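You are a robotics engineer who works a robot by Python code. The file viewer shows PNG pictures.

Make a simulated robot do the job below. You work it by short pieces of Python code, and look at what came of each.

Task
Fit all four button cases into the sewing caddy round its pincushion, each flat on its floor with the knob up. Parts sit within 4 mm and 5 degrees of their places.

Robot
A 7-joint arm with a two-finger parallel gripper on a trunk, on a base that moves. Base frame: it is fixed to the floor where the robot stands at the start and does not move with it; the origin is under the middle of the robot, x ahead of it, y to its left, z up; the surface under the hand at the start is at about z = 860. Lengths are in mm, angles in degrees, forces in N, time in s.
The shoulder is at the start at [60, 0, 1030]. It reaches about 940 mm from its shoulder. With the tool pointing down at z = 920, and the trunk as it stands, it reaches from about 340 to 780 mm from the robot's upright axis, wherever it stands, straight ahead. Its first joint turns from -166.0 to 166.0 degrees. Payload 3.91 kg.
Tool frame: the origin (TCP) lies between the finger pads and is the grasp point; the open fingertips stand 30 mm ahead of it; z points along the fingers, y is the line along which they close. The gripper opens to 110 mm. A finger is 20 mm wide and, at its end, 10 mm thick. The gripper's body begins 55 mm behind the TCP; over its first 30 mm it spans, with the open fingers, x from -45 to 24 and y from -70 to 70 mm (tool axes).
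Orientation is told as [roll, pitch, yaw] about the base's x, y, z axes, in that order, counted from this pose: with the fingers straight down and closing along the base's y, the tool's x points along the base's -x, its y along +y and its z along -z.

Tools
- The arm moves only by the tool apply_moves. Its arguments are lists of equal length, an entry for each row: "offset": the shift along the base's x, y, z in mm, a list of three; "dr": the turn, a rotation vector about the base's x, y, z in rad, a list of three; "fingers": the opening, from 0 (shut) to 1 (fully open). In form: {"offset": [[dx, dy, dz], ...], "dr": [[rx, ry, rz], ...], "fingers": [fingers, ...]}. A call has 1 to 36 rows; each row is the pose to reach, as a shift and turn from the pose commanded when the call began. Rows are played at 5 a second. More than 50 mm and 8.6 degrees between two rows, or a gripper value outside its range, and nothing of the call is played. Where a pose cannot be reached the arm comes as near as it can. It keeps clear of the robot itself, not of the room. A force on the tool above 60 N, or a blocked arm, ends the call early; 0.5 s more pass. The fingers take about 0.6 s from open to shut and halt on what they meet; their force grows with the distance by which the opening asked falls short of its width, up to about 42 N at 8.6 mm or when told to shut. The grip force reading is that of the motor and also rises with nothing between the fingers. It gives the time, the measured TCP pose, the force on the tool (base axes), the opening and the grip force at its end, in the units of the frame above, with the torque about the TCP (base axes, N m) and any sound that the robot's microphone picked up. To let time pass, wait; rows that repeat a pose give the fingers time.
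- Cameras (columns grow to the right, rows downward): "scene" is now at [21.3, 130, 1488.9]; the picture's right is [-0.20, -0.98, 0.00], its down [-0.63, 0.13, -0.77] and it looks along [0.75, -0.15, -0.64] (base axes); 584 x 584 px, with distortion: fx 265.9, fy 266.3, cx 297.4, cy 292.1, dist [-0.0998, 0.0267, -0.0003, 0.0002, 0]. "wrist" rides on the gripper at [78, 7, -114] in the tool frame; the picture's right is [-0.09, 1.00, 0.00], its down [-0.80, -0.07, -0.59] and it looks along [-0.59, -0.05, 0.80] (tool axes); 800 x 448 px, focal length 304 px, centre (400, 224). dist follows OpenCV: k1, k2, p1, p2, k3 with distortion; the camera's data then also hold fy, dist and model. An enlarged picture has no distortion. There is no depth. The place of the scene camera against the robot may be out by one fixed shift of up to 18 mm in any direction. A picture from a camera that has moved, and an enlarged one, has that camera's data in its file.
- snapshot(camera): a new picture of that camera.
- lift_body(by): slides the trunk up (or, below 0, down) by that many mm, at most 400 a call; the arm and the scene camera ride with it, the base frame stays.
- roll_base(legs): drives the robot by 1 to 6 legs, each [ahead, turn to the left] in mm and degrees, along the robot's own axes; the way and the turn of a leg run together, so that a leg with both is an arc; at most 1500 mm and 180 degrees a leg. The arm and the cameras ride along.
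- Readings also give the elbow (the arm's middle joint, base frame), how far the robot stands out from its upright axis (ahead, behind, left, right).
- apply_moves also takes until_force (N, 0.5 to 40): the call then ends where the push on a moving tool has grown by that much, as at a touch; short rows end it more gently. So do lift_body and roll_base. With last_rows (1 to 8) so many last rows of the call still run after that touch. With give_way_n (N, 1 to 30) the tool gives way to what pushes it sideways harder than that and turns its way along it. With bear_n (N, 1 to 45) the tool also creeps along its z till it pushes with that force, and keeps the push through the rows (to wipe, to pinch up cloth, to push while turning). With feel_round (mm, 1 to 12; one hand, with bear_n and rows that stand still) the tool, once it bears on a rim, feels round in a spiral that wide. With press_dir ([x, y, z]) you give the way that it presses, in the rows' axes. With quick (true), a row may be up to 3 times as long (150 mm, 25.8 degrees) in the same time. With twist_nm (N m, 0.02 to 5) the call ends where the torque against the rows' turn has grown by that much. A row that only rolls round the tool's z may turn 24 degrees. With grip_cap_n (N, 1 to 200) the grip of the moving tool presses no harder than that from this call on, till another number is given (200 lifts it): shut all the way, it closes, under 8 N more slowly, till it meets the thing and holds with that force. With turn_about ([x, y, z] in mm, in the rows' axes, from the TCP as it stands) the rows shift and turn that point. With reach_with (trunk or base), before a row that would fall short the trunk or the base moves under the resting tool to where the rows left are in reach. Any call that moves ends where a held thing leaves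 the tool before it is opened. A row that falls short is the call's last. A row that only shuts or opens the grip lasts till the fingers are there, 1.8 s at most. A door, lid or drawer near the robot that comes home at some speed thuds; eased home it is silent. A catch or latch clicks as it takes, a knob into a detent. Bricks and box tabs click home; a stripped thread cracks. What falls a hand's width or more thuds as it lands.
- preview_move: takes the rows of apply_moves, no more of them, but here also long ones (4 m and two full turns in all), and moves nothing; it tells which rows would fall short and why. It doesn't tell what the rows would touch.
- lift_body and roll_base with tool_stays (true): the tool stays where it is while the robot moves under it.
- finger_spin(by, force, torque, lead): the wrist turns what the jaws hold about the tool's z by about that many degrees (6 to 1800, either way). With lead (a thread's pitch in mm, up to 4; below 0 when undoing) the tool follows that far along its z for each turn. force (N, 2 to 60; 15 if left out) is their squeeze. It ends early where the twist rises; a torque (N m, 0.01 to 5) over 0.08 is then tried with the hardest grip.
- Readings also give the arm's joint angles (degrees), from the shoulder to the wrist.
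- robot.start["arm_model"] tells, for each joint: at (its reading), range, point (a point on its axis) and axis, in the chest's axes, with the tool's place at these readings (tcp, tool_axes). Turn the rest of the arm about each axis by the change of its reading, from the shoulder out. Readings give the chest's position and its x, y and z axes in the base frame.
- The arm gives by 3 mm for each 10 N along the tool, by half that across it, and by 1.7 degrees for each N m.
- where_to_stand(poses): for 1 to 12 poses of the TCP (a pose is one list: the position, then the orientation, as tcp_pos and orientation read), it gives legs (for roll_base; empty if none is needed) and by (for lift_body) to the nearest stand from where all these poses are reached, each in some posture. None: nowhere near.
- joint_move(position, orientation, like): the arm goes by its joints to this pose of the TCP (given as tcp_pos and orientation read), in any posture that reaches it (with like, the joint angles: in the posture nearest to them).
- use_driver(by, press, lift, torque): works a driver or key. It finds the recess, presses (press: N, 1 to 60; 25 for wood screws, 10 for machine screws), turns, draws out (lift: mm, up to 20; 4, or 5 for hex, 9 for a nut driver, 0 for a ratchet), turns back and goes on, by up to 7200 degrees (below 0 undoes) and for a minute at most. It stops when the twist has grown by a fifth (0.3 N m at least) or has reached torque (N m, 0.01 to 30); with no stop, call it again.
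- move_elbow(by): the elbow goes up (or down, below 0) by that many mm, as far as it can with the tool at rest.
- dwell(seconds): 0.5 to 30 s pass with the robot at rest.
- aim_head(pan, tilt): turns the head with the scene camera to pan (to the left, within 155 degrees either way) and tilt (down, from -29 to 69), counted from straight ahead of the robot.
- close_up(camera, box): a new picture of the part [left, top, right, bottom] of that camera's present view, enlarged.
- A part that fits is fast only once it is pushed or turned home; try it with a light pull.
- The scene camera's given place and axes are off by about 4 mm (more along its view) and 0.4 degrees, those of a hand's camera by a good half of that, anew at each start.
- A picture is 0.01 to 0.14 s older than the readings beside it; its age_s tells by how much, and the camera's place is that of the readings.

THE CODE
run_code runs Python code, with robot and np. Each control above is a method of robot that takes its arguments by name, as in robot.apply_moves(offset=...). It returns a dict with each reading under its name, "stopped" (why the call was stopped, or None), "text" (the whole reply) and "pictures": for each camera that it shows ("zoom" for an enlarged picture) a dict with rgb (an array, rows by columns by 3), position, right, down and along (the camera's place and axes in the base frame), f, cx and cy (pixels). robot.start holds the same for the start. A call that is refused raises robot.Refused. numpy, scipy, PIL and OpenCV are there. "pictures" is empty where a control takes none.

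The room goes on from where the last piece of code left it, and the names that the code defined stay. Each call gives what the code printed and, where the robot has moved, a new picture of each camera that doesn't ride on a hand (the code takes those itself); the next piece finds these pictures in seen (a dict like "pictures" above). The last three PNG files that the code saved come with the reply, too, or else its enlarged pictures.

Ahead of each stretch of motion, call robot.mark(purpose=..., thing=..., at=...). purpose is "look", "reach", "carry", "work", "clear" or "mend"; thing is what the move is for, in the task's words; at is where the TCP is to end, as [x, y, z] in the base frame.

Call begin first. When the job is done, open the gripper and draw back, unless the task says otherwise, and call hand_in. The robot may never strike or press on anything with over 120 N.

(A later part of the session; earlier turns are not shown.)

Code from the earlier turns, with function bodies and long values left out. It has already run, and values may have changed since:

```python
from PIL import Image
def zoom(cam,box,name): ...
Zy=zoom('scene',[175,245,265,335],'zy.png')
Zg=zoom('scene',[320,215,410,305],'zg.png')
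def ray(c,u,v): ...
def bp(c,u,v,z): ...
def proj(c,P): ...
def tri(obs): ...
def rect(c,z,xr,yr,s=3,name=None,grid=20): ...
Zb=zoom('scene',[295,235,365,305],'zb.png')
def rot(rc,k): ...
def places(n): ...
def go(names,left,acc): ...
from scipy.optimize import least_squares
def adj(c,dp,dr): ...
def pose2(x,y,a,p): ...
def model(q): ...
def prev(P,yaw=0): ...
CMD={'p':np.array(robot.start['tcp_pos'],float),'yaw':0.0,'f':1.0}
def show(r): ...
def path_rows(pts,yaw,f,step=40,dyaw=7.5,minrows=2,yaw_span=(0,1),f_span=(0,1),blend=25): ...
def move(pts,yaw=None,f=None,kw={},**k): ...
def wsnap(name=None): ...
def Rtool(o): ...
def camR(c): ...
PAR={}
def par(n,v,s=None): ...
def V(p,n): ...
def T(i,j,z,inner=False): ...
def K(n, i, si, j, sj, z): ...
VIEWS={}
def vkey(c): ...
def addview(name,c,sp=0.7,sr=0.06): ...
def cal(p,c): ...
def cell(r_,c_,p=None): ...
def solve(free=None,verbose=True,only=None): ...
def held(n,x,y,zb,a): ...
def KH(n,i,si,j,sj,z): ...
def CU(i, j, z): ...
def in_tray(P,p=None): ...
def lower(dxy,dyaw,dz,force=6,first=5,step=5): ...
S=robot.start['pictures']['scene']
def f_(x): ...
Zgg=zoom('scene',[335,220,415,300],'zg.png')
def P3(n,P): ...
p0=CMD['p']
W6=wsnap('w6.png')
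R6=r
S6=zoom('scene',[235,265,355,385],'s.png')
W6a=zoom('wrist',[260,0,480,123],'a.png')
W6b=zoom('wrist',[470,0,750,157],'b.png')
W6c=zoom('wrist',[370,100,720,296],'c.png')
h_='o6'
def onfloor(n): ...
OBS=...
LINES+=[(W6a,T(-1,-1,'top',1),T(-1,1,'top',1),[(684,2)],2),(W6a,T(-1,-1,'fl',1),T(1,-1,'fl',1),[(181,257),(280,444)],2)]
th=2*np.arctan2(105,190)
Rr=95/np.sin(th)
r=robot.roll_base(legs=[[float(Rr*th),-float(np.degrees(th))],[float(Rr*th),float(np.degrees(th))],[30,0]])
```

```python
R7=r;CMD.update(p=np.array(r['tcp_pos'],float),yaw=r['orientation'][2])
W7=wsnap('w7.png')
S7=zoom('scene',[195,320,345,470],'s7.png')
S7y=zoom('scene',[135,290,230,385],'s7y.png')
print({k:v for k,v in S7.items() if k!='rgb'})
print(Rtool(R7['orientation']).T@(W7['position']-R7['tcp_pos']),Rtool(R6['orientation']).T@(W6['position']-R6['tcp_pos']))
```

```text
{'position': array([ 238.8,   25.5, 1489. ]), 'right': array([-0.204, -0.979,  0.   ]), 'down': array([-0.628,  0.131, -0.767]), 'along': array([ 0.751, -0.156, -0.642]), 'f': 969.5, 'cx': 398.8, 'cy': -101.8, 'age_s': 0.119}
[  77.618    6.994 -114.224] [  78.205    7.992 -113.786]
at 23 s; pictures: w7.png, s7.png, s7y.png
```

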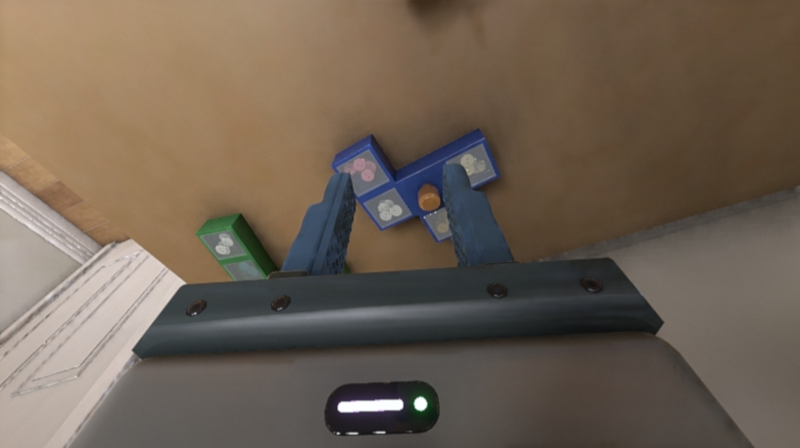

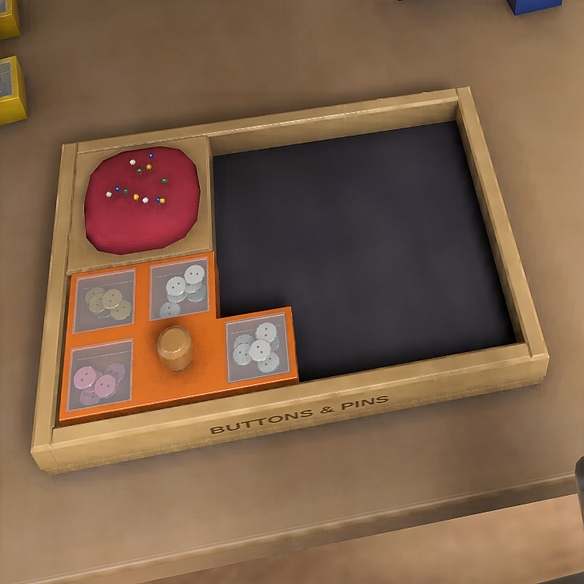

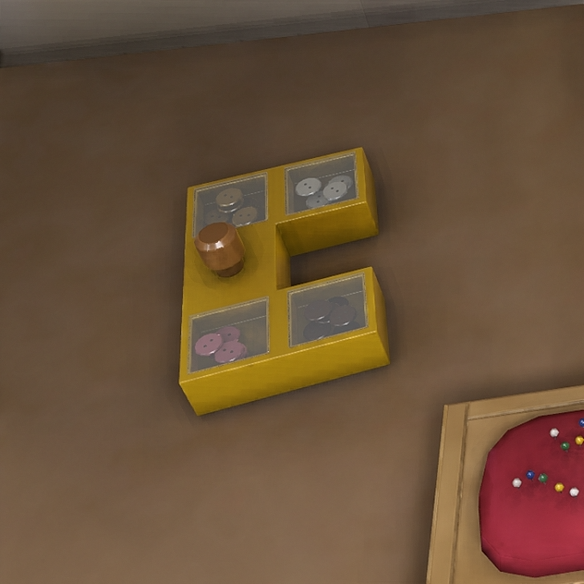

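```python
W7b=zoom('wrist',[300,130,540,264],'a.png')
S7b=zoom('scene',[275,260,370,355],'b.png')
```

```text
at 23 s; pictures: a.png, b.png
```

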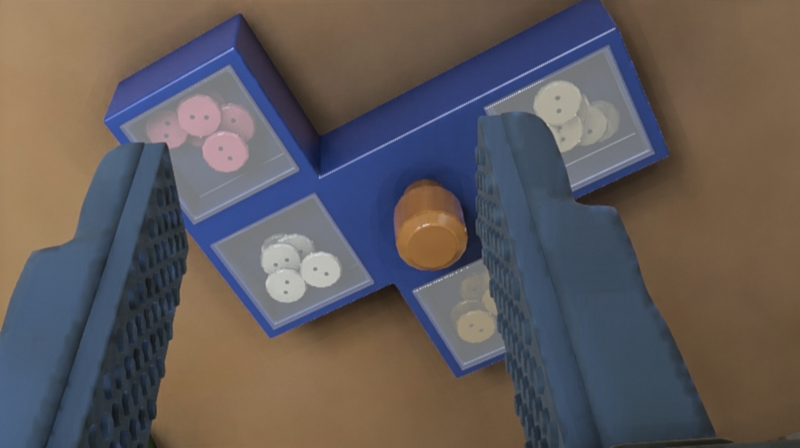

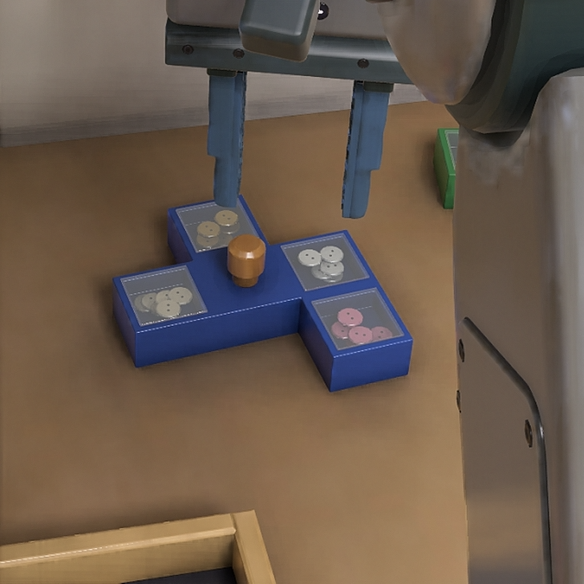

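```python
addview('v7',W7);addview('v8',S7,1.2,0.12);addview('v9',S,0.7,0.08)
for n,x,y,a in [('blue',857,-170,4),('yellow',824,282,8),('green',927,-381,-12.5)]:
    par(n+'_x',x);par(n+'_y',y);par(n+'_a',a)
b,y_,g_='blue','yellow','green'
OBS+=[(S7,T(-1,-1,'top'),(549,355),1.5),(S7,T(1,-1,'top'),(470,87),1.2),(S7,T(-1,1,'top'),(30,450),1.5),(S7,T(1,1,'top'),(62,144),1.2),(S7,T(-1,-1,'top',1),(526,342),1.2),(S7,T(1,-1,'fl',1),(456,120),1.2),(S7,CU(1,0,'fl'),(213,156),1.2),
 (S7,KH('o6',1,1,0,1,'top'),(291,307),1),(S7,KH('o6',0,1,1,1,'top'),(214,251),1),(S7,KH('o6',-1,-1,0,-1,'top'),(59,420),1),(S7,KH('o6',-1,-1,1,1,'top'),(70,275),1),(S7,KH('o6',0,0,0,0,'knob'),(173,339),1.2),
 (S7y,K(y_,1,1,0,1,'top'),(187,187),1.2),(S7y,K(y_,1,1,-1,-1,'top'),(362,148),1.2),(S7y,K(y_,-1,-1,0,1,'top'),(179,381),1.2),(S7y,K(y_,-1,1,-1,-1,'top'),(371,267),1.2),(S7y,K(y_,-1,-1,0,1,'bot'),(197,415),1.5),(S7y,K(y_,-1,-1,-1,-1,'bot'),(390,363),1.5),(S7y,K(y_,0,0,0,0,'knob'),(214,233),1.5),
 (Zy,K(y_,1,1,0,1,'top'),(178,202),1.2),(Zy,K(y_,1,1,-1,-1,'top'),(331,172),1.2),(Zy,K(y_,-1,-1,0,1,'top'),(198,342),1.2),(Zy,K(y_,-1,1,-1,-1,'top'),(354,261),1.2),(Zy,K(y_,-1,-1,0,1,'bot'),(208,378),1.5),(Zy,K(y_,-1,-1,-1,-1,'bot'),(372,342),1.5),
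 (W7b,K(b,-1,-1,-1,-1,'top'),(104,122),1.5),(W7b,K(b,-1,-1,-1,1,'top'),(236,47),1.5),(W7b,K(b,0,1,-1,-1,'top'),(271,338),1.5),(W7b,K(b,0,1,1,1,'top'),(668,156),1.5),(W7b,K(b,0,-1,1,1,'top'),(615,27),1.5),(W7b,K(b,1,1,0,-1,'top'),(459,378),1.5),(W7b,K(b,-1,-1,-1,1,'bot'),(241,13),2),(W7b,K(b,0,0,0,0,'knob'),(432,246),1.5),
 (S7b,K(b,0,1,1,1,'top'),(113,278),1.2),(S7b,K(b,0,1,-1,-1,'top'),(347,230),1.2),(S7b,K(b,-1,-1,-1,-1,'top'),(413,338),1.2),(S7b,K(b,-1,-1,-1,1,'top'),(333,356),1.2),(S7b,K(b,1,1,0,1,'top'),(169,209),1.2),(S7b,K(b,-1,-1,-1,1,'bot'),(331,391),1.5),(S7b,K(b,0,-1,1,1,'bot'),(137,366),1.5),
 (Zb,K(b,0,1,1,1,'top'),(116,252),1.5),(Zb,K(b,0,1,-1,-1,'top'),(378,208),1.5),(Zb,K(b,-1,-1,-1,-1,'top'),(455,309),1.5),(Zb,K(b,1,1,0,1,'top'),(174,187),1.5),(Zb,K(b,-1,-1,-1,1,'bot'),(363,370),2),
 (Zgg,K(g_,0,1,-1,-1,'top'),(348,211),1.2),(Zgg,K(g_,-2,-1,-1,-1,'top'),(406,336),1.2),(Zgg,K(g_,-2,-1,-1,1,'top'),(328,337),1.2),(Zgg,K(g_,0,-1,-1,1,'top'),(289,249),1.2),(Zgg,K(g_,-2,-1,-1,1,'bot'),(320,374),1.5),(Zgg,K(g_,0,0,0,0,'knob'),(249,190),1.5),
 (Zg,K(g_,0,1,1,1,'top'),(206,220),1.5),(Zg,K(g_,-2,-1,-1,-1,'top'),(458,332),1.2)]
solve()
print(cell(2,5),cell(1,4),cell(1,2))
def prev(P,yaw):
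    return robot.preview_move(offset=[list(np.array(P,float)-CMD['p'])],dr=[[0,0,float(np.radians(yaw-CMD['yaw']))]],fingers=[0.5])['text']
for P,yw in [((927,-381,927),77),((927,-381,1000),77),((*cell(2,5),935),-2),((*cell(1,4),935),0),((*cell(1,2),935),0),((824,282,927),8),((824,282,1010),8)]:
    print(P,prev(P,yw))
```

```text
spx=3.453±1.8, srx=0.001294±0.0017, wpx=1.205±0.87, wrx=0.002152±0.0017, spy=-6.787±2, sry=6.629e-05±0.0018, wpy=0.1951±1.3, wry=-0.0009073±0.0017, spz=-5.938±2.5, srz=-0.005164±0.0022, wpz=0.1694±1.6, wrz=-0.0006329±0.002, zt=863.2±2.1, tx=596.6±0.71, ty=22.09±0.71, ta=-1.985±0.13, A=208.1±0.56, B=300.6±0.74, H=35.83±0.56, wall=11.44±0.18, fl=10.92±0.67, orange_x=619.1±0.88, orange_y=-293.6±0.85, orange_a=-3.106±0.14, c=45.85±0.15, g=0.8068±0.1, h=25.95±0.34, kh=25.62±0.38, cx_=0.7618±0.26, cy_=46.77±0.3, cz_=35.27±0.72, o4_x=529.1±0.83, o4_y=92.29±0.82, o4_z=911±2.1, o4_a=-91.57±0.17, o4_rx=-0.09064±0.24, o4_ry=-0.2509±0.32, o6_x=529.6±0.88, o6_y=92.01±0.84, o6_z=875.5±2.2, o6_a=-91.86±0.18, o6_rx=0.2779±0.26, o6_ry=0.1717±0.29, blue_x=856.2±0.91, blue_y=-171.2±0.81, blue_a=4.702±0.18, yellow_x=823.5±1.3, yellow_y=283.2±1.1, yellow_a=7.895±0.21, green_x=925.6±1.5, green_y=-381.3±1.4, green_a=-11.87±0.36
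[ 0.2 -0.7 -0.  -0.6  0.6  0.6  1.   0.3 -0.4 -0.3 -0.4  0.3 -0.   0.9 -0.1 -0.3 -0.6 -0.7  0.5  0.1 -0.2  0.1 -0.5  0.1 -1.8  0.3  0.5 -0.  -0.2
 -0.8  1.2  0.4 -1.  -0.1  1.   2.1  0.3  0.  -0.3 -0.6]
[ 0.1 -0.1 -1.1 -0.4  0.5  1.6 -0.7  0.2  0.2 -0.5  0.3 -0.3  0.4 -0.6 -0.8  0.6  0.1  0.4  1.2]
[569.591 -92.046] [617.157 -47.667] [620.344  44.278]
(927, -381, 927) every row is in reach
(927, -381, 1000) every row is in reach
(np.float64(569.5912002303787), np.float64(-92.04586039598777), 935) every row is in reach
(np.float64(617.1571464072196), np.float64(-47.6670280059633), 935) every row is in reach
(np.float64(620.3442601940358), np.float64(44.27775056090195), 935) every row is in reach
(824, 282, 927) every row is in reach
(824, 282, 1010) every row is in reach
at 23 s; pictures: scene
```

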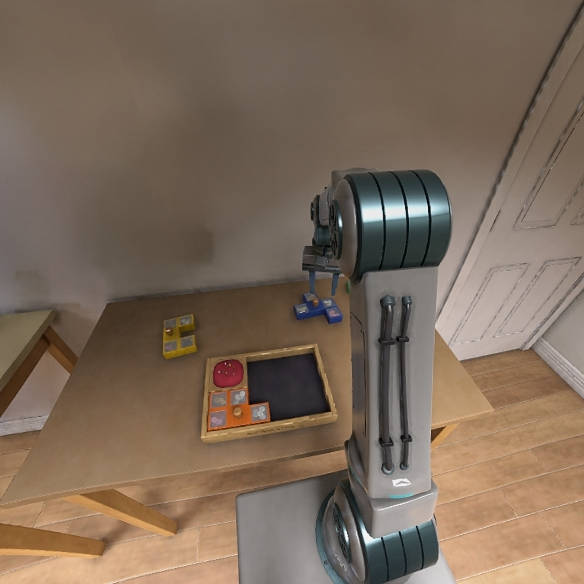

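```python
gx,gy=PAR['green_x'],PAR['green_y']
robot.mark(purpose='reach',thing='green button case',at=[gx,gy,927])
r=move([(gx,gy,990),(gx,gy,932)],yaw=78,f=0.40,yaw_span=(0,0.85),blend=30)
W10=wsnap('w.png');R10=r
W10a=zoom('wrist',[150,0,520,207],'a.png')
W10b=zoom('wrist',[300,130,540,264],'b.png')
```

```text
{'stopped': None, 'time_s': 28.2, 'tcp_pos': [925.4, -381.1, 932.1], 'orientation': [0.1, -0.3, 77.6], 'ft_force': [-1.2, 0.2, 0.1], 'torque': [0.01, -0.02, 0.01], 'grip_width': 44.0, 'grasp_force': 0.0, 'joint angles': [25.9, 62.9, 8.8, 38.8, -7.7, 78.9, -98.2]}
at 28 s; pictures: scene, w.png, a.png, b.png
```

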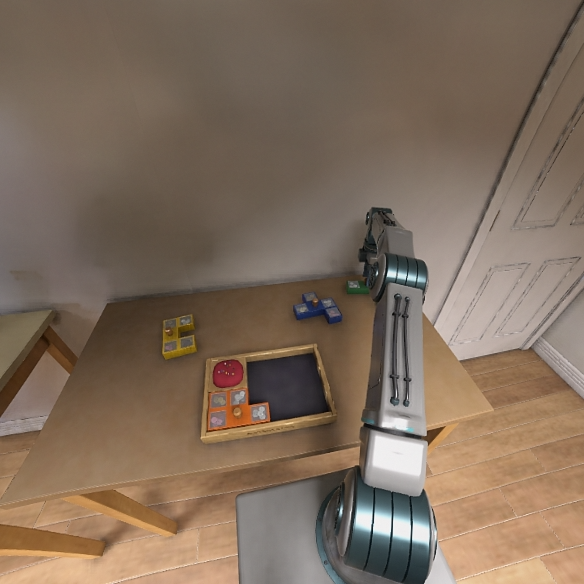

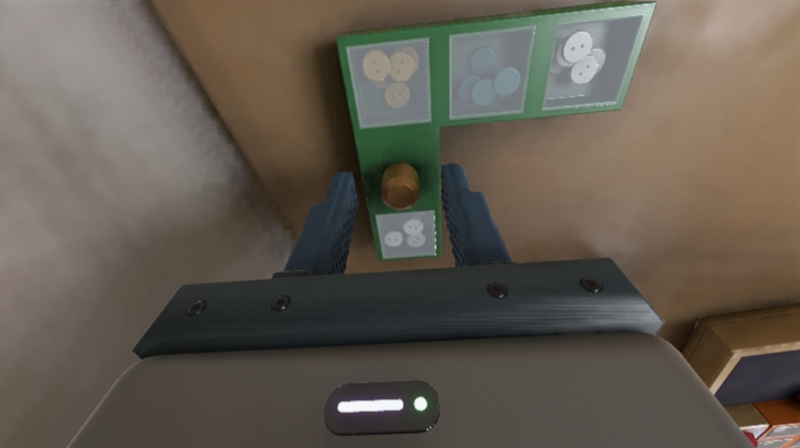

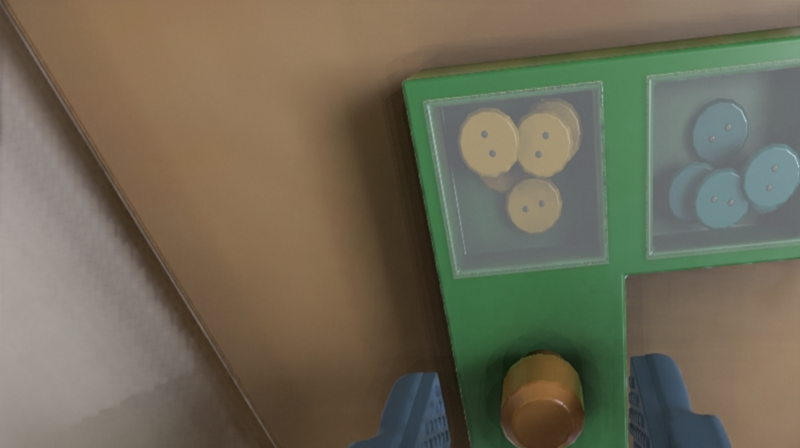

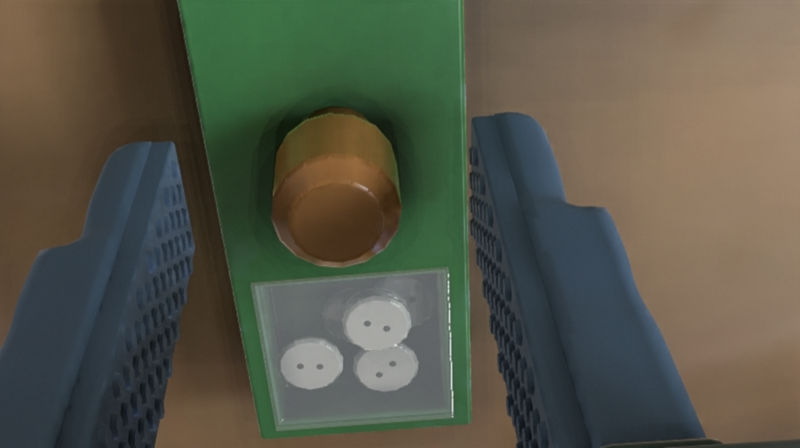

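```python
def grip(back,left,dz):
    a=np.radians(CMD['yaw']);d=np.array([-back*np.cos(a)-left*np.sin(a),-back*np.sin(a)+left*np.cos(a),dz])
    r=robot.apply_moves(offset=[list(d*.6),list(d),list(d),list(d)],dr=[[0,0,0]]*4,fingers=[0.33,0.27,0,0]);show(r)
    CMD['p']=CMD['p']+d;CMD['f']=0.0;return r
r=grip(1.2,1.3,-5.5)
W11=wsnap('w.png');R11=r
W11a=zoom('wrist',[320,0,680,202],'a.png')
```

```text
{'stopped': None, 'time_s': 29.5, 'tcp_pos': [924.5, -383.0, 927.5], 'orientation': [0.1, -0.3, 77.6], 'ft_force': [0.1, -0.6, 2.0], 'torque': [-0.02, 0.04, 0.02], 'grip_width': 18.7, 'grasp_force': 41.8, 'joint angles': [25.9, 62.9, 8.8, 39.7, -7.7, 78.0, -98.2]}
at 30 s; pictures: scene, w.png, a.png
```

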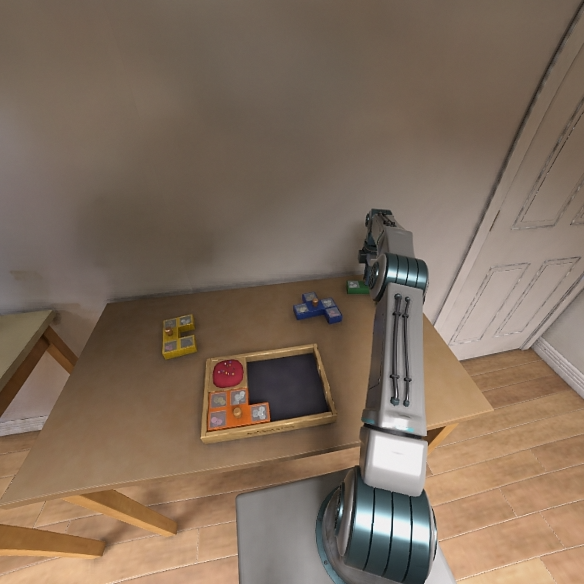

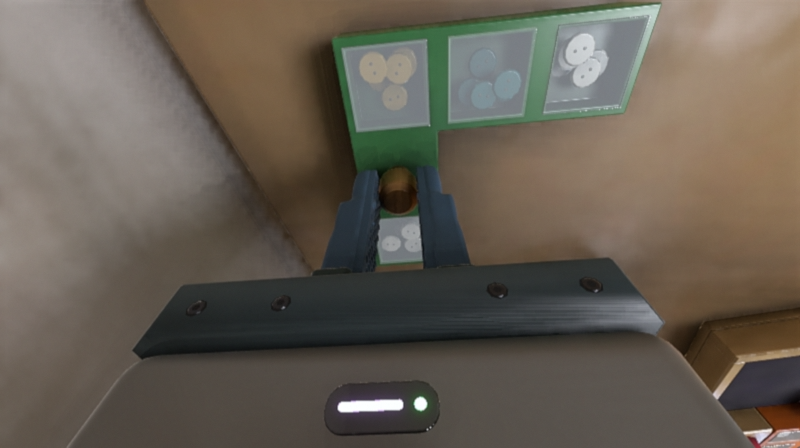

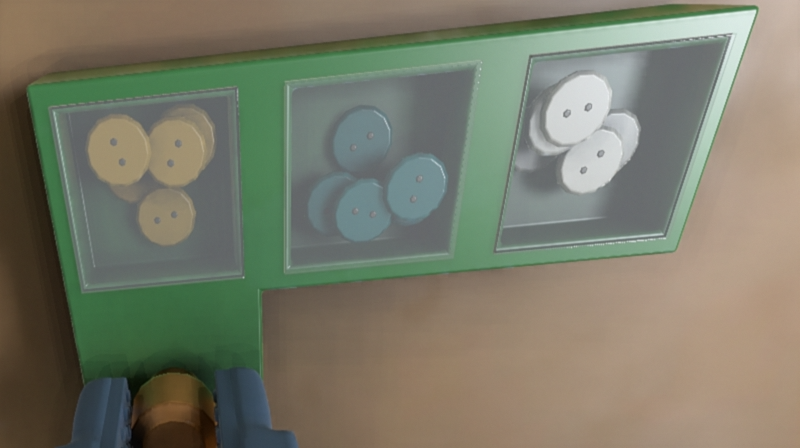

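```python
def inhand(obs,c,x0):
    cc=cal(PAR,c)
    def res(x):
        p=dict(PAR);p.update(h_x=x[0],h_y=x[1],h_z=x[2],h_a=x[3],h_rx=x[4],h_ry=x[5])
        r=[]
        for cam,k,uv in obs: r+=list(proj(cal(PAR,cam),KH('h',*k)(p))-uv)
        return np.r_[r,x[4]/0.4,x[5]/0.4]
    s=least_squares(res,list(x0)+[0,0]);print(s.x,np.round(s.fun,1));return s.x
x=inhand([(W11a,(0,1,-1,-1,'top'),(27,86)),(W11a,(-2,-1,-1,-1,'top'),(758,6)),(W11a,(-2,-1,-1,1,'top'),(678,251)),(W11a,(0,-1,-1,1,'top'),(261,290))],W11,[925,-382,863,-12])
t=cell(2,5)
dy=(PAR['ta']-90)-x[3]
print('turn',dy)
robot.mark(purpose='carry',thing='green button case',at=[t[0],t[1],938])
p0=CMD['p']
r=move([(p0[0],p0[1],1000),(t[0]+8,t[1]-6,1003),(t[0],t[1],973)],yaw=CMD['yaw']+dy,yaw_span=(0.1,0.85),blend=45)
W12=wsnap('w.png');R12=r
W12a=zoom('wrist',[270,0,470,112],'a.png')
W12b=zoom('wrist',[520,0,800,157],'b.png')
```

```text
[ 924.912 -380.124  863.119  -12.037    0.451   -0.091] [ 0.3  0.3  1.  -0.8 -1.7  0.5  0.2  0.   1.1 -0.2]
turn -79.94846365232144
{'stopped': None, 'time_s': 33.8, 'tcp_pos': [570.7, -89.3, 972.9], 'orientation': [0.1, -0.1, -2.0], 'ft_force': [0.0, 0.1, -0.6], 'torque': [-0.03, -0.02, -0.04], 'grip_width': 18.7, 'grasp_force': 42.4, 'joint angles': [1.8, -1.5, 4.8, 138.8, 0.5, 42.5, 4.5]}
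at 34 s; pictures: scene, w.png, a.png, b.png
```

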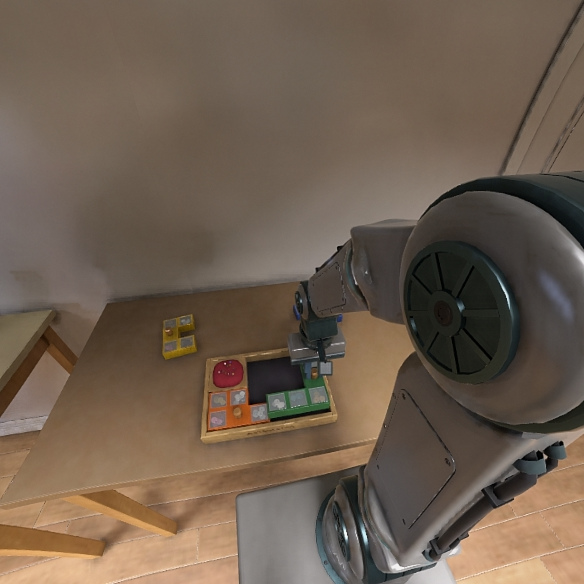

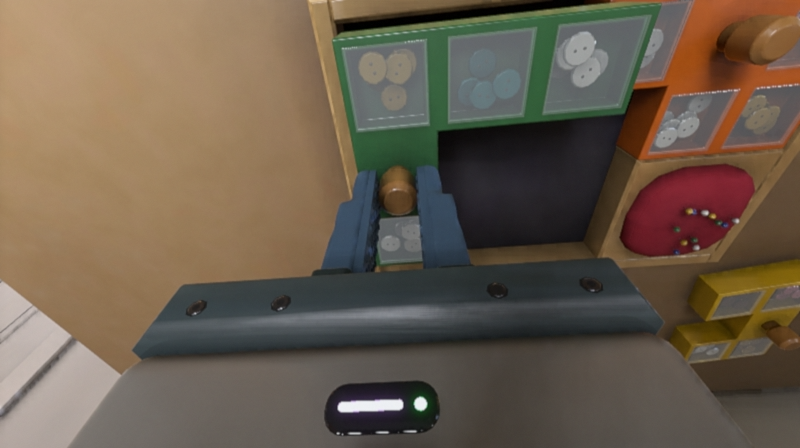

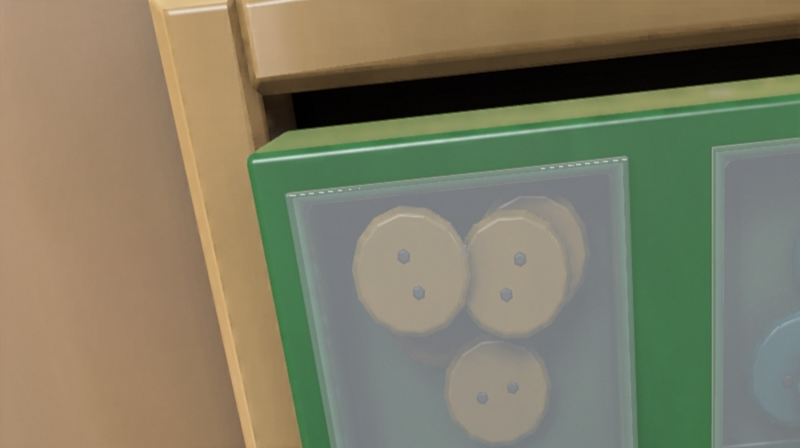

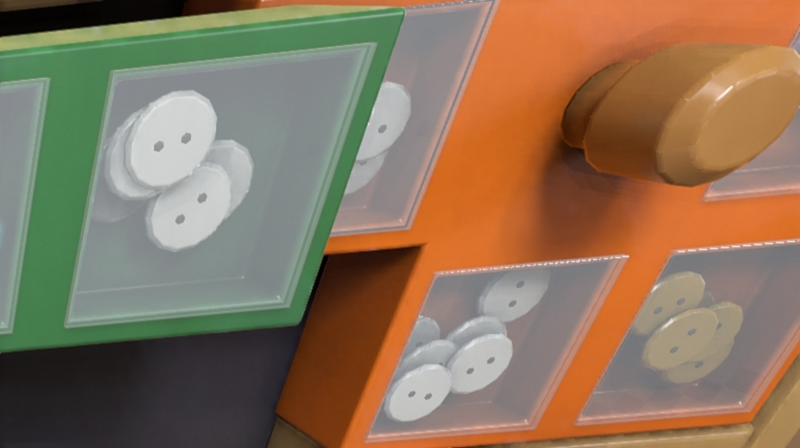

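```python
W12c=zoom('wrist',[430,100,790,302],'a.png')
S12=zoom('scene',[245,345,345,445],'b.png')
W12d=zoom('wrist',[490,0,690,112],'c.png')
```

```text
at 34 s; pictures: a.png, b.png, c.png
```

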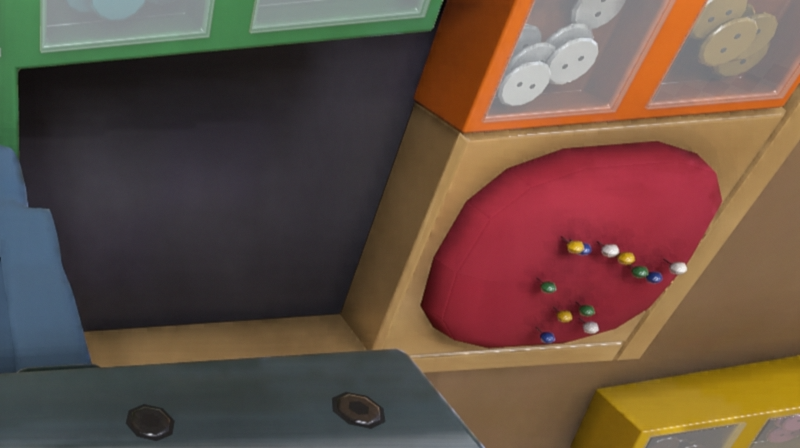

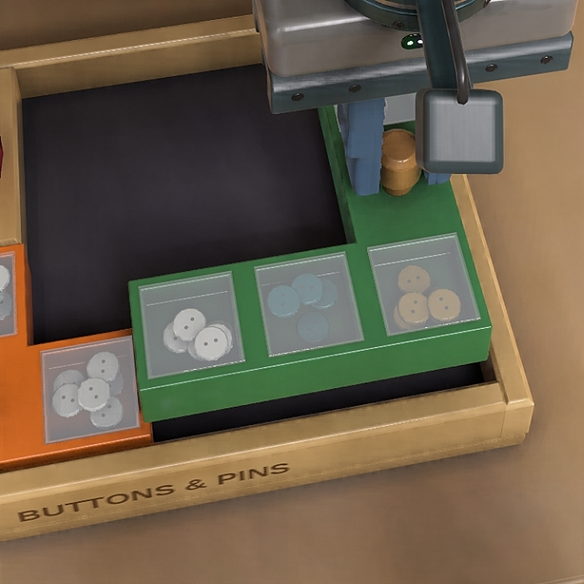

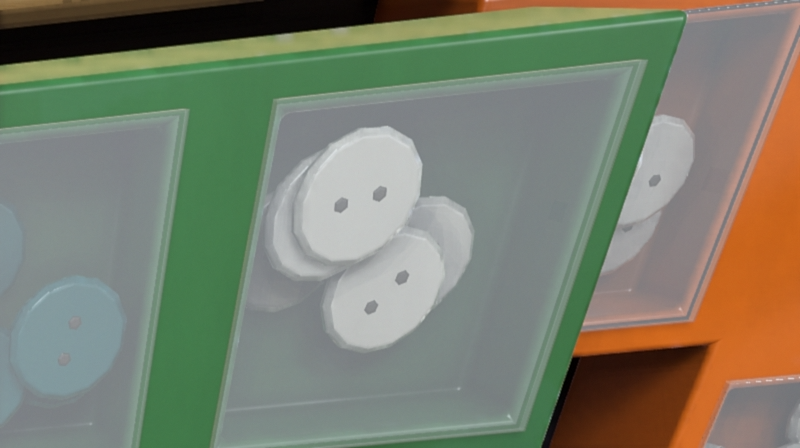

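```python
print(S12['position'],S7['position'])
if vkey(S12) not in VIEWS: addview('v13',S12,1.2,0.12)
addview('v12',W12,1.0,0.1);held('g12',570,-91,909,-92);h_='g12'
OBS+=[(W12a,KH(h_,0,1,-1,-1,'top'),(247,159),2),(W12a,KH(h_,0,1,-1,-1,'bot'),(289,130),3),(W12b,KH(h_,-2,-1,-1,-1,'top'),(406,9),1.5),(W12b,KH(h_,-2,-1,-1,1,'top'),(301,325),1.5),(W12c,KH(h_,0,-1,-1,1,'top'),(18,68),1.5),
 (W12a,T(-1,-1,'top',1),(261,95),2),(W12b,KH('o6',0,1,0,1,'top'),(425,244),1.5),(W12b,KH('o6',0,1,1,1,'bot'),(276,412),2),
 (W12c,CU(1,0,'fl'),(342,314),1.2),(W12c,CU(0,0,'fl'),(415,104),1.5),(W12c,KH('o6',0,1,1,1,'top'),(464,132),1.5),(W12c,T(1,1,'top'),(641,358),2),
 (S12,KH(h_,-2,-1,-1,1,'top'),(129,281),1.2),(S12,KH(h_,-2,-1,-1,-1,'top'),(139,389),1.2),(S12,KH(h_,-2,-1,-1,-1,'bot'),(145,422),1.5),(S12,KH(h_,0,1,-1,-1,'top'),(492,325),1.2),(S12,KH(h_,0,1,-1,-1,'bot'),(488,358),1.5),(S12,KH(h_,0,-1,-1,1,'top'),(356,243),1.2),
 (S12,T(-1,-1,'top'),(534,401),2),(S12,T(-1,-1,'top',1),(499,382),1.5),(S12,CU(1,0,'fl'),(22,99),1.5),(S12,KH('o6',0,1,1,1,'top'),(23,244),1.5)]
LINES+=[(W12a,T(-1,-1,'top',1),T(-1,1,'top',1),[(296,92),(795,41)],2),(W12a,T(-1,-1,'fl',1),T(1,-1,'fl',1),[(293,95),(297,126)],2),(W12a,T(-1,-1,'top'),T(1,-1,'top'),[(150,10),(245,444)],3),
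 (W12d,T(-1,-1,'top',1),T(-1,1,'top',1),[(3,29),(270,3)],3),(W12c,T(1,-1,'fl',1),T(1,1,'fl',1),[(88,331)],1.5)]
solve()
print('inner half',PAR['A']/2-PAR['wall'],PAR['B']/2-PAR['wall'],'floor',PAR['zt']+PAR['fl'])
for c_ in [(0,1,-1,-1),(-2,-1,-1,-1),(-2,-1,-1,1),(0,1,1,1),(0,-1,1,1),(0,0,0,0)]:
    P=KH(h_,*c_,'bot')(PAR);print(c_,in_tray(P),P[2])
print('orange toe',in_tray(KH('o6',1,1,0,1,'top')(PAR)),in_tray(KH('o6',1,1,0,-1,'top')(PAR)), 'dyaw',PAR['ta']-90-PAR[h_+'_a'])
```

```text
[ 239.2   25.4 1489. ] [ 238.8   25.5 1489. ]
spx=3.452±1.7, srx=0.001483±0.0017, wpx=1.376±0.81, wrx=0.002265±0.0016, spy=-6.596±1.8, sry=0.0001247±0.0017, wpy=0.09901±1.3, wry=-0.001287±0.0017, spz=-5.934±2.4, srz=-0.005356±0.002, wpz=0.08548±1.6, wrz=-0.000576±0.0019, zt=863.1±2.1, tx=596.6±0.67, ty=22.23±0.67, ta=-1.995±0.12, A=208.1±0.53, B=300.7±0.69, H=35.83±0.54, wall=11.52±0.16, fl=11.01±0.6, orange_x=619±0.84, orange_y=-293.5±0.81, orange_a=-3.116±0.14, c=45.87±0.13, g=0.8375±0.084, h=26.03±0.3, kh=25.62±0.37, cx_=0.8582±0.24, cy_=46.84±0.27, cz_=35.32±0.69, o4_x=529.2±0.78, o4_y=92.46±0.77, o4_z=910.8±2.1, o4_a=-91.59±0.17, o4_rx=-0.08322±0.24, o4_ry=-0.2641±0.33, o6_x=529.9±0.81, o6_y=92.24±0.79, o6_z=874.9±2.1, o6_a=-91.81±0.17, o6_rx=0.3667±0.25, o6_ry=0.132±0.26, blue_x=856.1±0.89, blue_y=-171.1±0.78, blue_a=4.688±0.18, yellow_x=823.6±1.2, yellow_y=283.3±1, yellow_a=7.879±0.21, green_x=925.4±1.5, green_y=-381.1±1.3, green_a=-11.9±0.36, g12_x=571.9±0.74, g12_y=-89.23±0.73, g12_z=909.5±2.2, g12_a=-91.7±0.16, g12_rx=-0.02584±0.3, g12_ry=0.1826±0.35
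[ 0.8 -0.2 -1.1 -0.3 -0.3  0.5  0.   0.6  0.5 -0.2  0.1 -0.  -1.1  0.5  0.  -0.7 -0.1 -0.  -0.5  1.2 -0.1 -0.6  0.4  0.8 -0.3 -0.   0.4  0.8 -0.4
  0.5  0.2 -1.4  0.1  0.9 -0.7 -1.8 -0.2  0.3  0.3  0. ]
[ 0.  -0.1 -1.  -0.4  0.3  1.5 -0.9 -0.   0.1 -0.6  0.3 -0.3  0.3 -0.6 -0.8  0.6  0.1  0.4  1.2 -0.2  0.9 -0.8 -0.2  1.   0.7 -0.2  0.6 -0.4]
inner half 92.51390277727224 138.84375944107992 floor 874.1156326647198
(0, 1, -1, -1) [ -88.643 -134.699] 909.6782158817026
(-2, -1, -1, -1) [-89.349   1.222] 909.6041028816063
(-2, -1, -1, 1) [-45.158   1.451] 909.4638819972937
(0, 1, 1, 1) [  47.278 -133.994] 909.2469239112602
(0, -1, 1, 1) [ 47.048 -89.804] 909.222828423459
(0, 0, 0, 0) [ -20.798 -112.252] 909.4505221525808
orange toe [-46.666  -0.404] [-90.856  -0.543] dyaw -0.2972337530027147
at 34 s; pictures: none, as the robot has not moved
```

```python
r=lower((-2.5,-3.35),-0.3,39,first=4)
W14=wsnap('w.png');R14=r
W14a=zoom('wrist',[290,0,690,224],'a.png')
S14=zoom('scene',[245,345,345,445],'b.png')
```

```text
{'stopped': "stopped in row 9: the force on the tool changed by as much as was asked; the commanded pose now lies on the row's line, as far along as the tool got", 'time_s': 36.0, 'tcp_pos': [567.0, -91.3, 946.4], 'orientation': [0.4, -0.3, -2.2], 'ft_force': [0.4, 3.1, -2.3], 'torque': [0.11, -0.08, 0.04], 'grip_width': 18.7, 'grasp_force': 41.9, 'joint angles': [2.2, 1.8, 4.4, 141.5, 0.5, 36.4, 3.8]}
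at 36 s; pictures: scene, w.png, a.png, b.png
```

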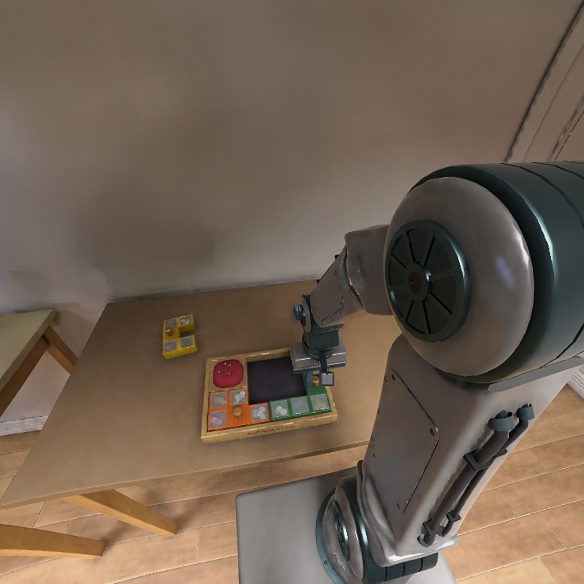

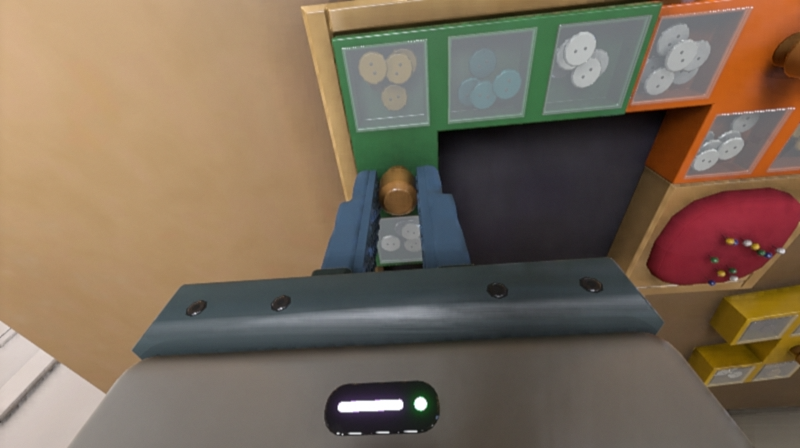

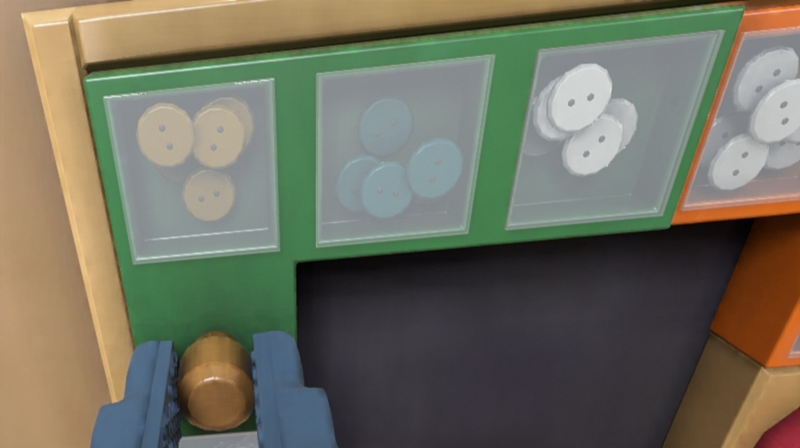

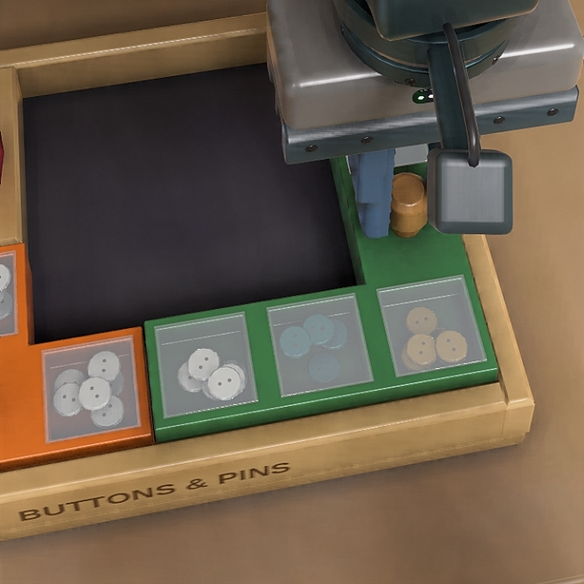

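```python
if vkey(S14) not in VIEWS: addview('v15',S14,1.2,0.12)
addview('v14',W14,1.0,0.1);held('g14',569,-92,882,-92);h_='g14'
W14b=zoom('wrist',[290,0,440,84],'a.png')
W14c=zoom('wrist',[580,0,800,200],'b.png')
print(R14['text'])
```

```text
time_s: 36.0
tcp_pos: [567.0, -91.3, 946.4]
orientation: [0.4, -0.3, -2.2]
ft_force: [0.4, 3.1, -2.3]
torque: [0.11, -0.08, 0.04]
grip_width: 18.7
grasp_force: 41.9
joint angles: [2.2, 1.8, 4.4, 141.5, 0.5, 36.4, 3.8]
elbow: [329.2, -106.1, 1409.0]
joints allow a turn about the tool's z of: [160.0, -170.0]
trunk travel left (down, up): [-475.0, 135.0]
robot x, y, heading: [217.4, -107.2, -0.1]
stands out: [397.0, 259.0, 258.0, 258.0]
chest position: [217.0, -104.7, 1028.5]
chest axes: [[1.0, -0.0034, -0.0002], [0.0034, 1.0, -0.0003], [0.0002, 0.0003, 1.0]]
head pan, tilt: [-11.6, 39.9]
stopped in row 9: the force on the tool changed by as much as was asked; the commanded pose now lies on the row's line, as far along as the tool got
at 36 s; pictures: a.png, b.png
```

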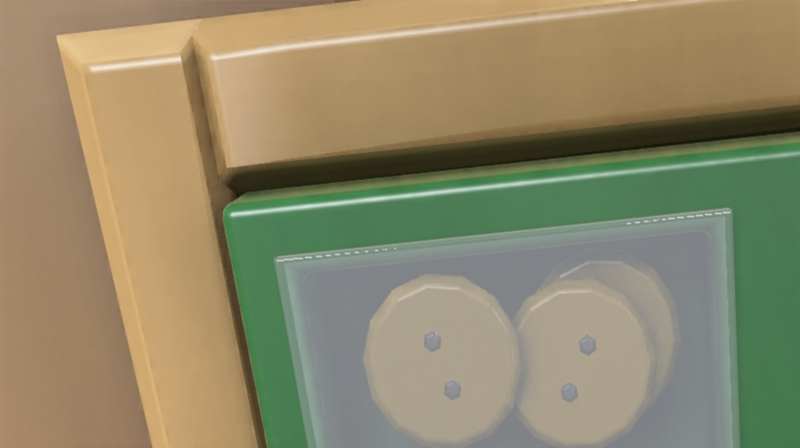

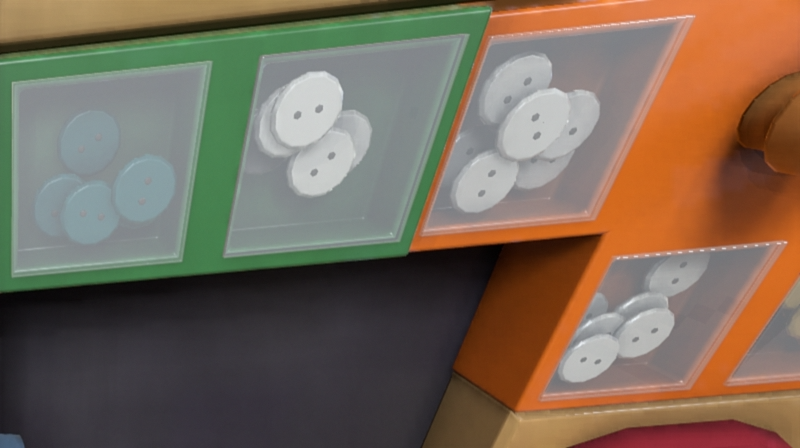

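```python
held('o14',530,92,875,-92)
OBS+=[(W14b,KH(h_,0,1,-1,-1,'top'),(222,209),2.5),(W14c,KH(h_,-2,-1,-1,-1,'top'),(493,7),1.5),(W14c,KH(h_,-2,-1,-1,1,'top'),(408,255),1.5),(W14a,KH(h_,0,-1,-1,1,'top'),(296,262),1.2),
 (W14b,T(-1,-1,'top'),(62,47),5),(W14c,KH('o14',0,1,0,1,'top'),(606,233),1.5),(W14c,KH('o14',0,1,1,1,'top'),(514,411),1.5),(W14c,KH('o14',0,1,1,1,'bot'),(453,370),2),(W14c,CU(0,0,'fl'),(452,373),2.5),
 (S14,KH(h_,-2,-1,-1,1,'top'),(144,321),1.2),(S14,KH(h_,-2,-1,-1,-1,'top'),(154,429),1.2),(S14,KH(h_,0,1,-1,-1,'top'),(498,368),1.2),(S14,KH(h_,0,-1,-1,1,'top'),(364,284),1.2),
 (S14,T(-1,-1,'top'),(534,401),2),(S14,CU(1,0,'fl'),(22,99),1.5),(S14,KH('o14',0,1,1,1,'top'),(23,244),1.5),(S14,KH('o14',1,1,0,1,'top'),(141,327),1.2),(S14,KH('o14',1,1,0,-1,'top'),(150,434),1.5)]
LINES+=[(W14b,T(-1,-1,'top'),T(1,-1,'top'),[(152,445)],3)]
solve(verbose=False)
print({k:round(v,2) for k,v in PAR.items() if k[:3] in('g14','o14','o6_')})
for c_ in [(0,1,-1,-1),(-2,-1,-1,-1),(-2,-1,-1,1),(0,1,1,1),(0,1,1,-1),(0,0,0,0)]:
    P=KH(h_,*c_,'bot')(PAR);print(c_,in_tray(P),P[2])
print('orange toe',in_tray(KH('o14',1,1,0,1,'top')(PAR)),in_tray(KH('o14',1,1,0,-1,'top')(PAR)), 'dyaw',PAR['ta']-90-PAR[h_+'_a'])
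d=np.abs(S14['rgb'].astype(int)-S12['rgb'].astype(int)).sum(2)
Image.fromarray(np.clip(d*2,0,255).astype(np.uint8)).save('d.png')
```

```text
{'o6_x': np.float64(529.91), 'o6_y': np.float64(92.34), 'o6_z': np.float64(874.96), 'o6_a': np.float64(-91.82), 'o6_rx': np.float64(0.36), 'o6_ry': np.float64(0.14), 'g14_x': np.float64(567.94), 'g14_y': np.float64(-92.71), 'g14_z': np.float64(881.69), 'g14_a': np.float64(-91.99), 'g14_rx': np.float64(-0.03), 'g14_ry': np.float64(0.11), 'o14_x': np.float64(530.04), 'o14_y': np.float64(92.43), 'o14_z': np.float64(874.78), 'o14_a': np.float64(-92.03), 'o14_rx': np.float64(0.07), 'o14_ry': np.float64(0.13)}
(0, 1, -1, -1) [ -92.574 -138.073] 881.8293330308695
(-2, -1, -1, -1) [-92.607  -2.111] 881.7580673950712
(-2, -1, -1, 1) [-48.403  -2.1  ] 881.6736610440984
(0, 1, 1, 1) [  43.388 -138.039] 881.5697184860302
(0, 1, 1, -1) [  -0.816 -138.05 ] 881.654124837003
(0, 0, 0, 0) [ -24.598 -115.954] 881.6879407521644
orange toe [-46.799  -0.274] [-91.003  -0.254] dyaw -0.01406361407833856
at 36 s; pictures: d.png
```

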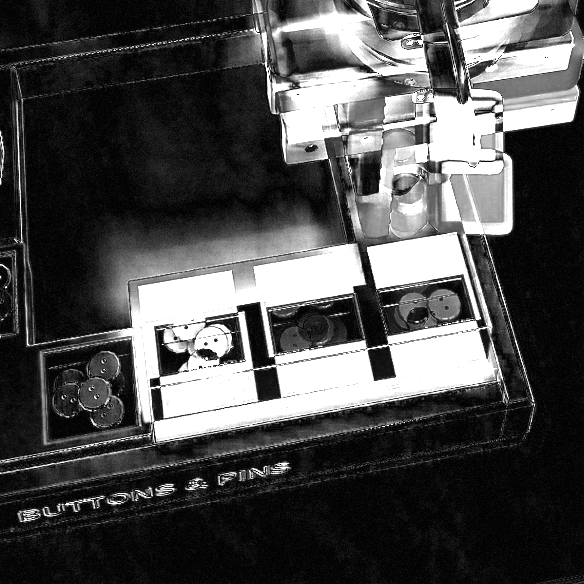

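```python
r=lower((1.0,0.7),0,11,first=3,step=3)
W16=wsnap('w.png');R16=r
S16=zoom('scene',[245,345,345,445],'b.png')
```

```text
{'stopped': "stopped in row 5: the force on the tool changed by as much as was asked; the commanded pose now lies on the row's line, as far along as the tool got", 'time_s': 37.6, 'tcp_pos': [567.9, -92.7, 940.2], 'orientation': [0.2, -0.3, -2.3], 'ft_force': [0.3, 0.8, 1.1], 'torque': [0.02, 0.03, 0.04], 'grip_width': 18.7, 'grasp_force': 42.3, 'joint angles': [2.0, 2.8, 4.5, 141.7, -0.1, 35.2, 4.6]}
at 38 s; pictures: scene, w.png, b.png
```

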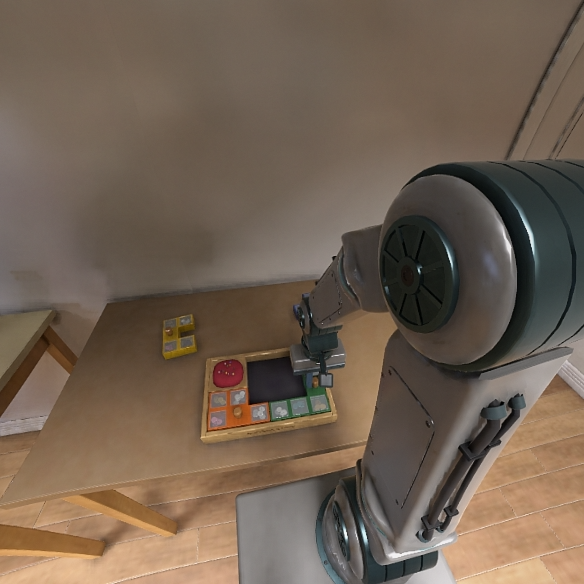

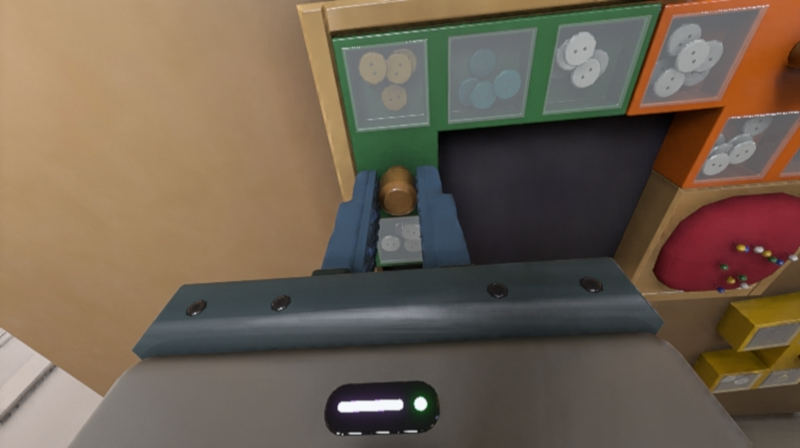

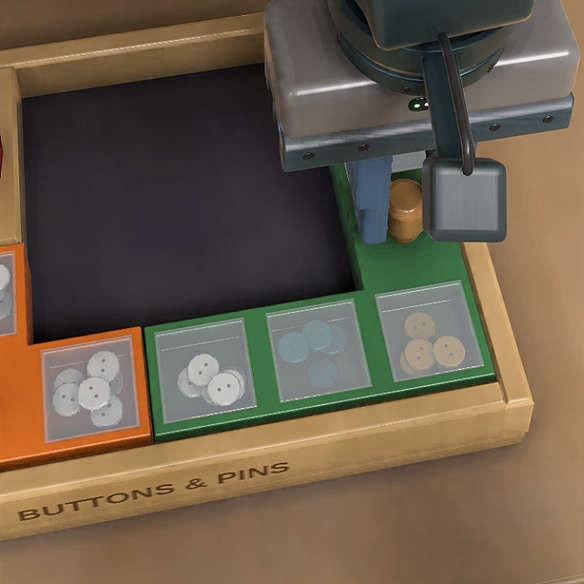

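```python
robot.mark(purpose='clear',thing='green button case',at=[568,-93,1000])
r=robot.apply_moves(offset=[[0,0,0]],dr=[[0,0,0]],fingers=[0.38]);CMD['f']=0.38;show(r)
p0=CMD['p'];bx,by=PAR['blue_x'],PAR['blue_y']
robot.mark(purpose='reach',thing='blue button case',at=[bx,by,927])
r=move([(p0[0],p0[1],1005),(bx,by,1000),(bx,by,932)],yaw=4.7,f=0.40,yaw_span=(0.2,0.85),blend=35)
W17=wsnap('w.png');R17=r
W17b=zoom('wrist',[300,130,540,264],'b.png')
S17=zoom('scene',[195,320,345,470],'s.png')
```

```text
{'stopped': None, 'time_s': 38.2, 'tcp_pos': [567.9, -93.7, 940.1], 'orientation': [0.1, -0.3, -2.3], 'ft_force': [-0.2, 0.5, 0.7], 'torque': [0.01, 0.0, -0.04], 'grip_width': 41.8, 'grasp_force': 0.0, 'joint angles': [2.1, 2.8, 4.4, 141.8, -0.1, 35.2, 4.4]}
{'stopped': None, 'time_s': 41.3, 'tcp_pos': [857.3, -173.1, 932.6], 'orientation': [0.1, -0.2, 4.6], 'ft_force': [0.1, 0.6, -1.5], 'torque': [-0.02, 0.02, -0.05], 'grip_width': 43.0, 'grasp_force': 0.0, 'joint angles': [7.6, 39.6, 1.6, 84.0, -0.9, 56.4, -10.6]}
at 41 s; pictures: scene, w.png, b.png, s.png
```

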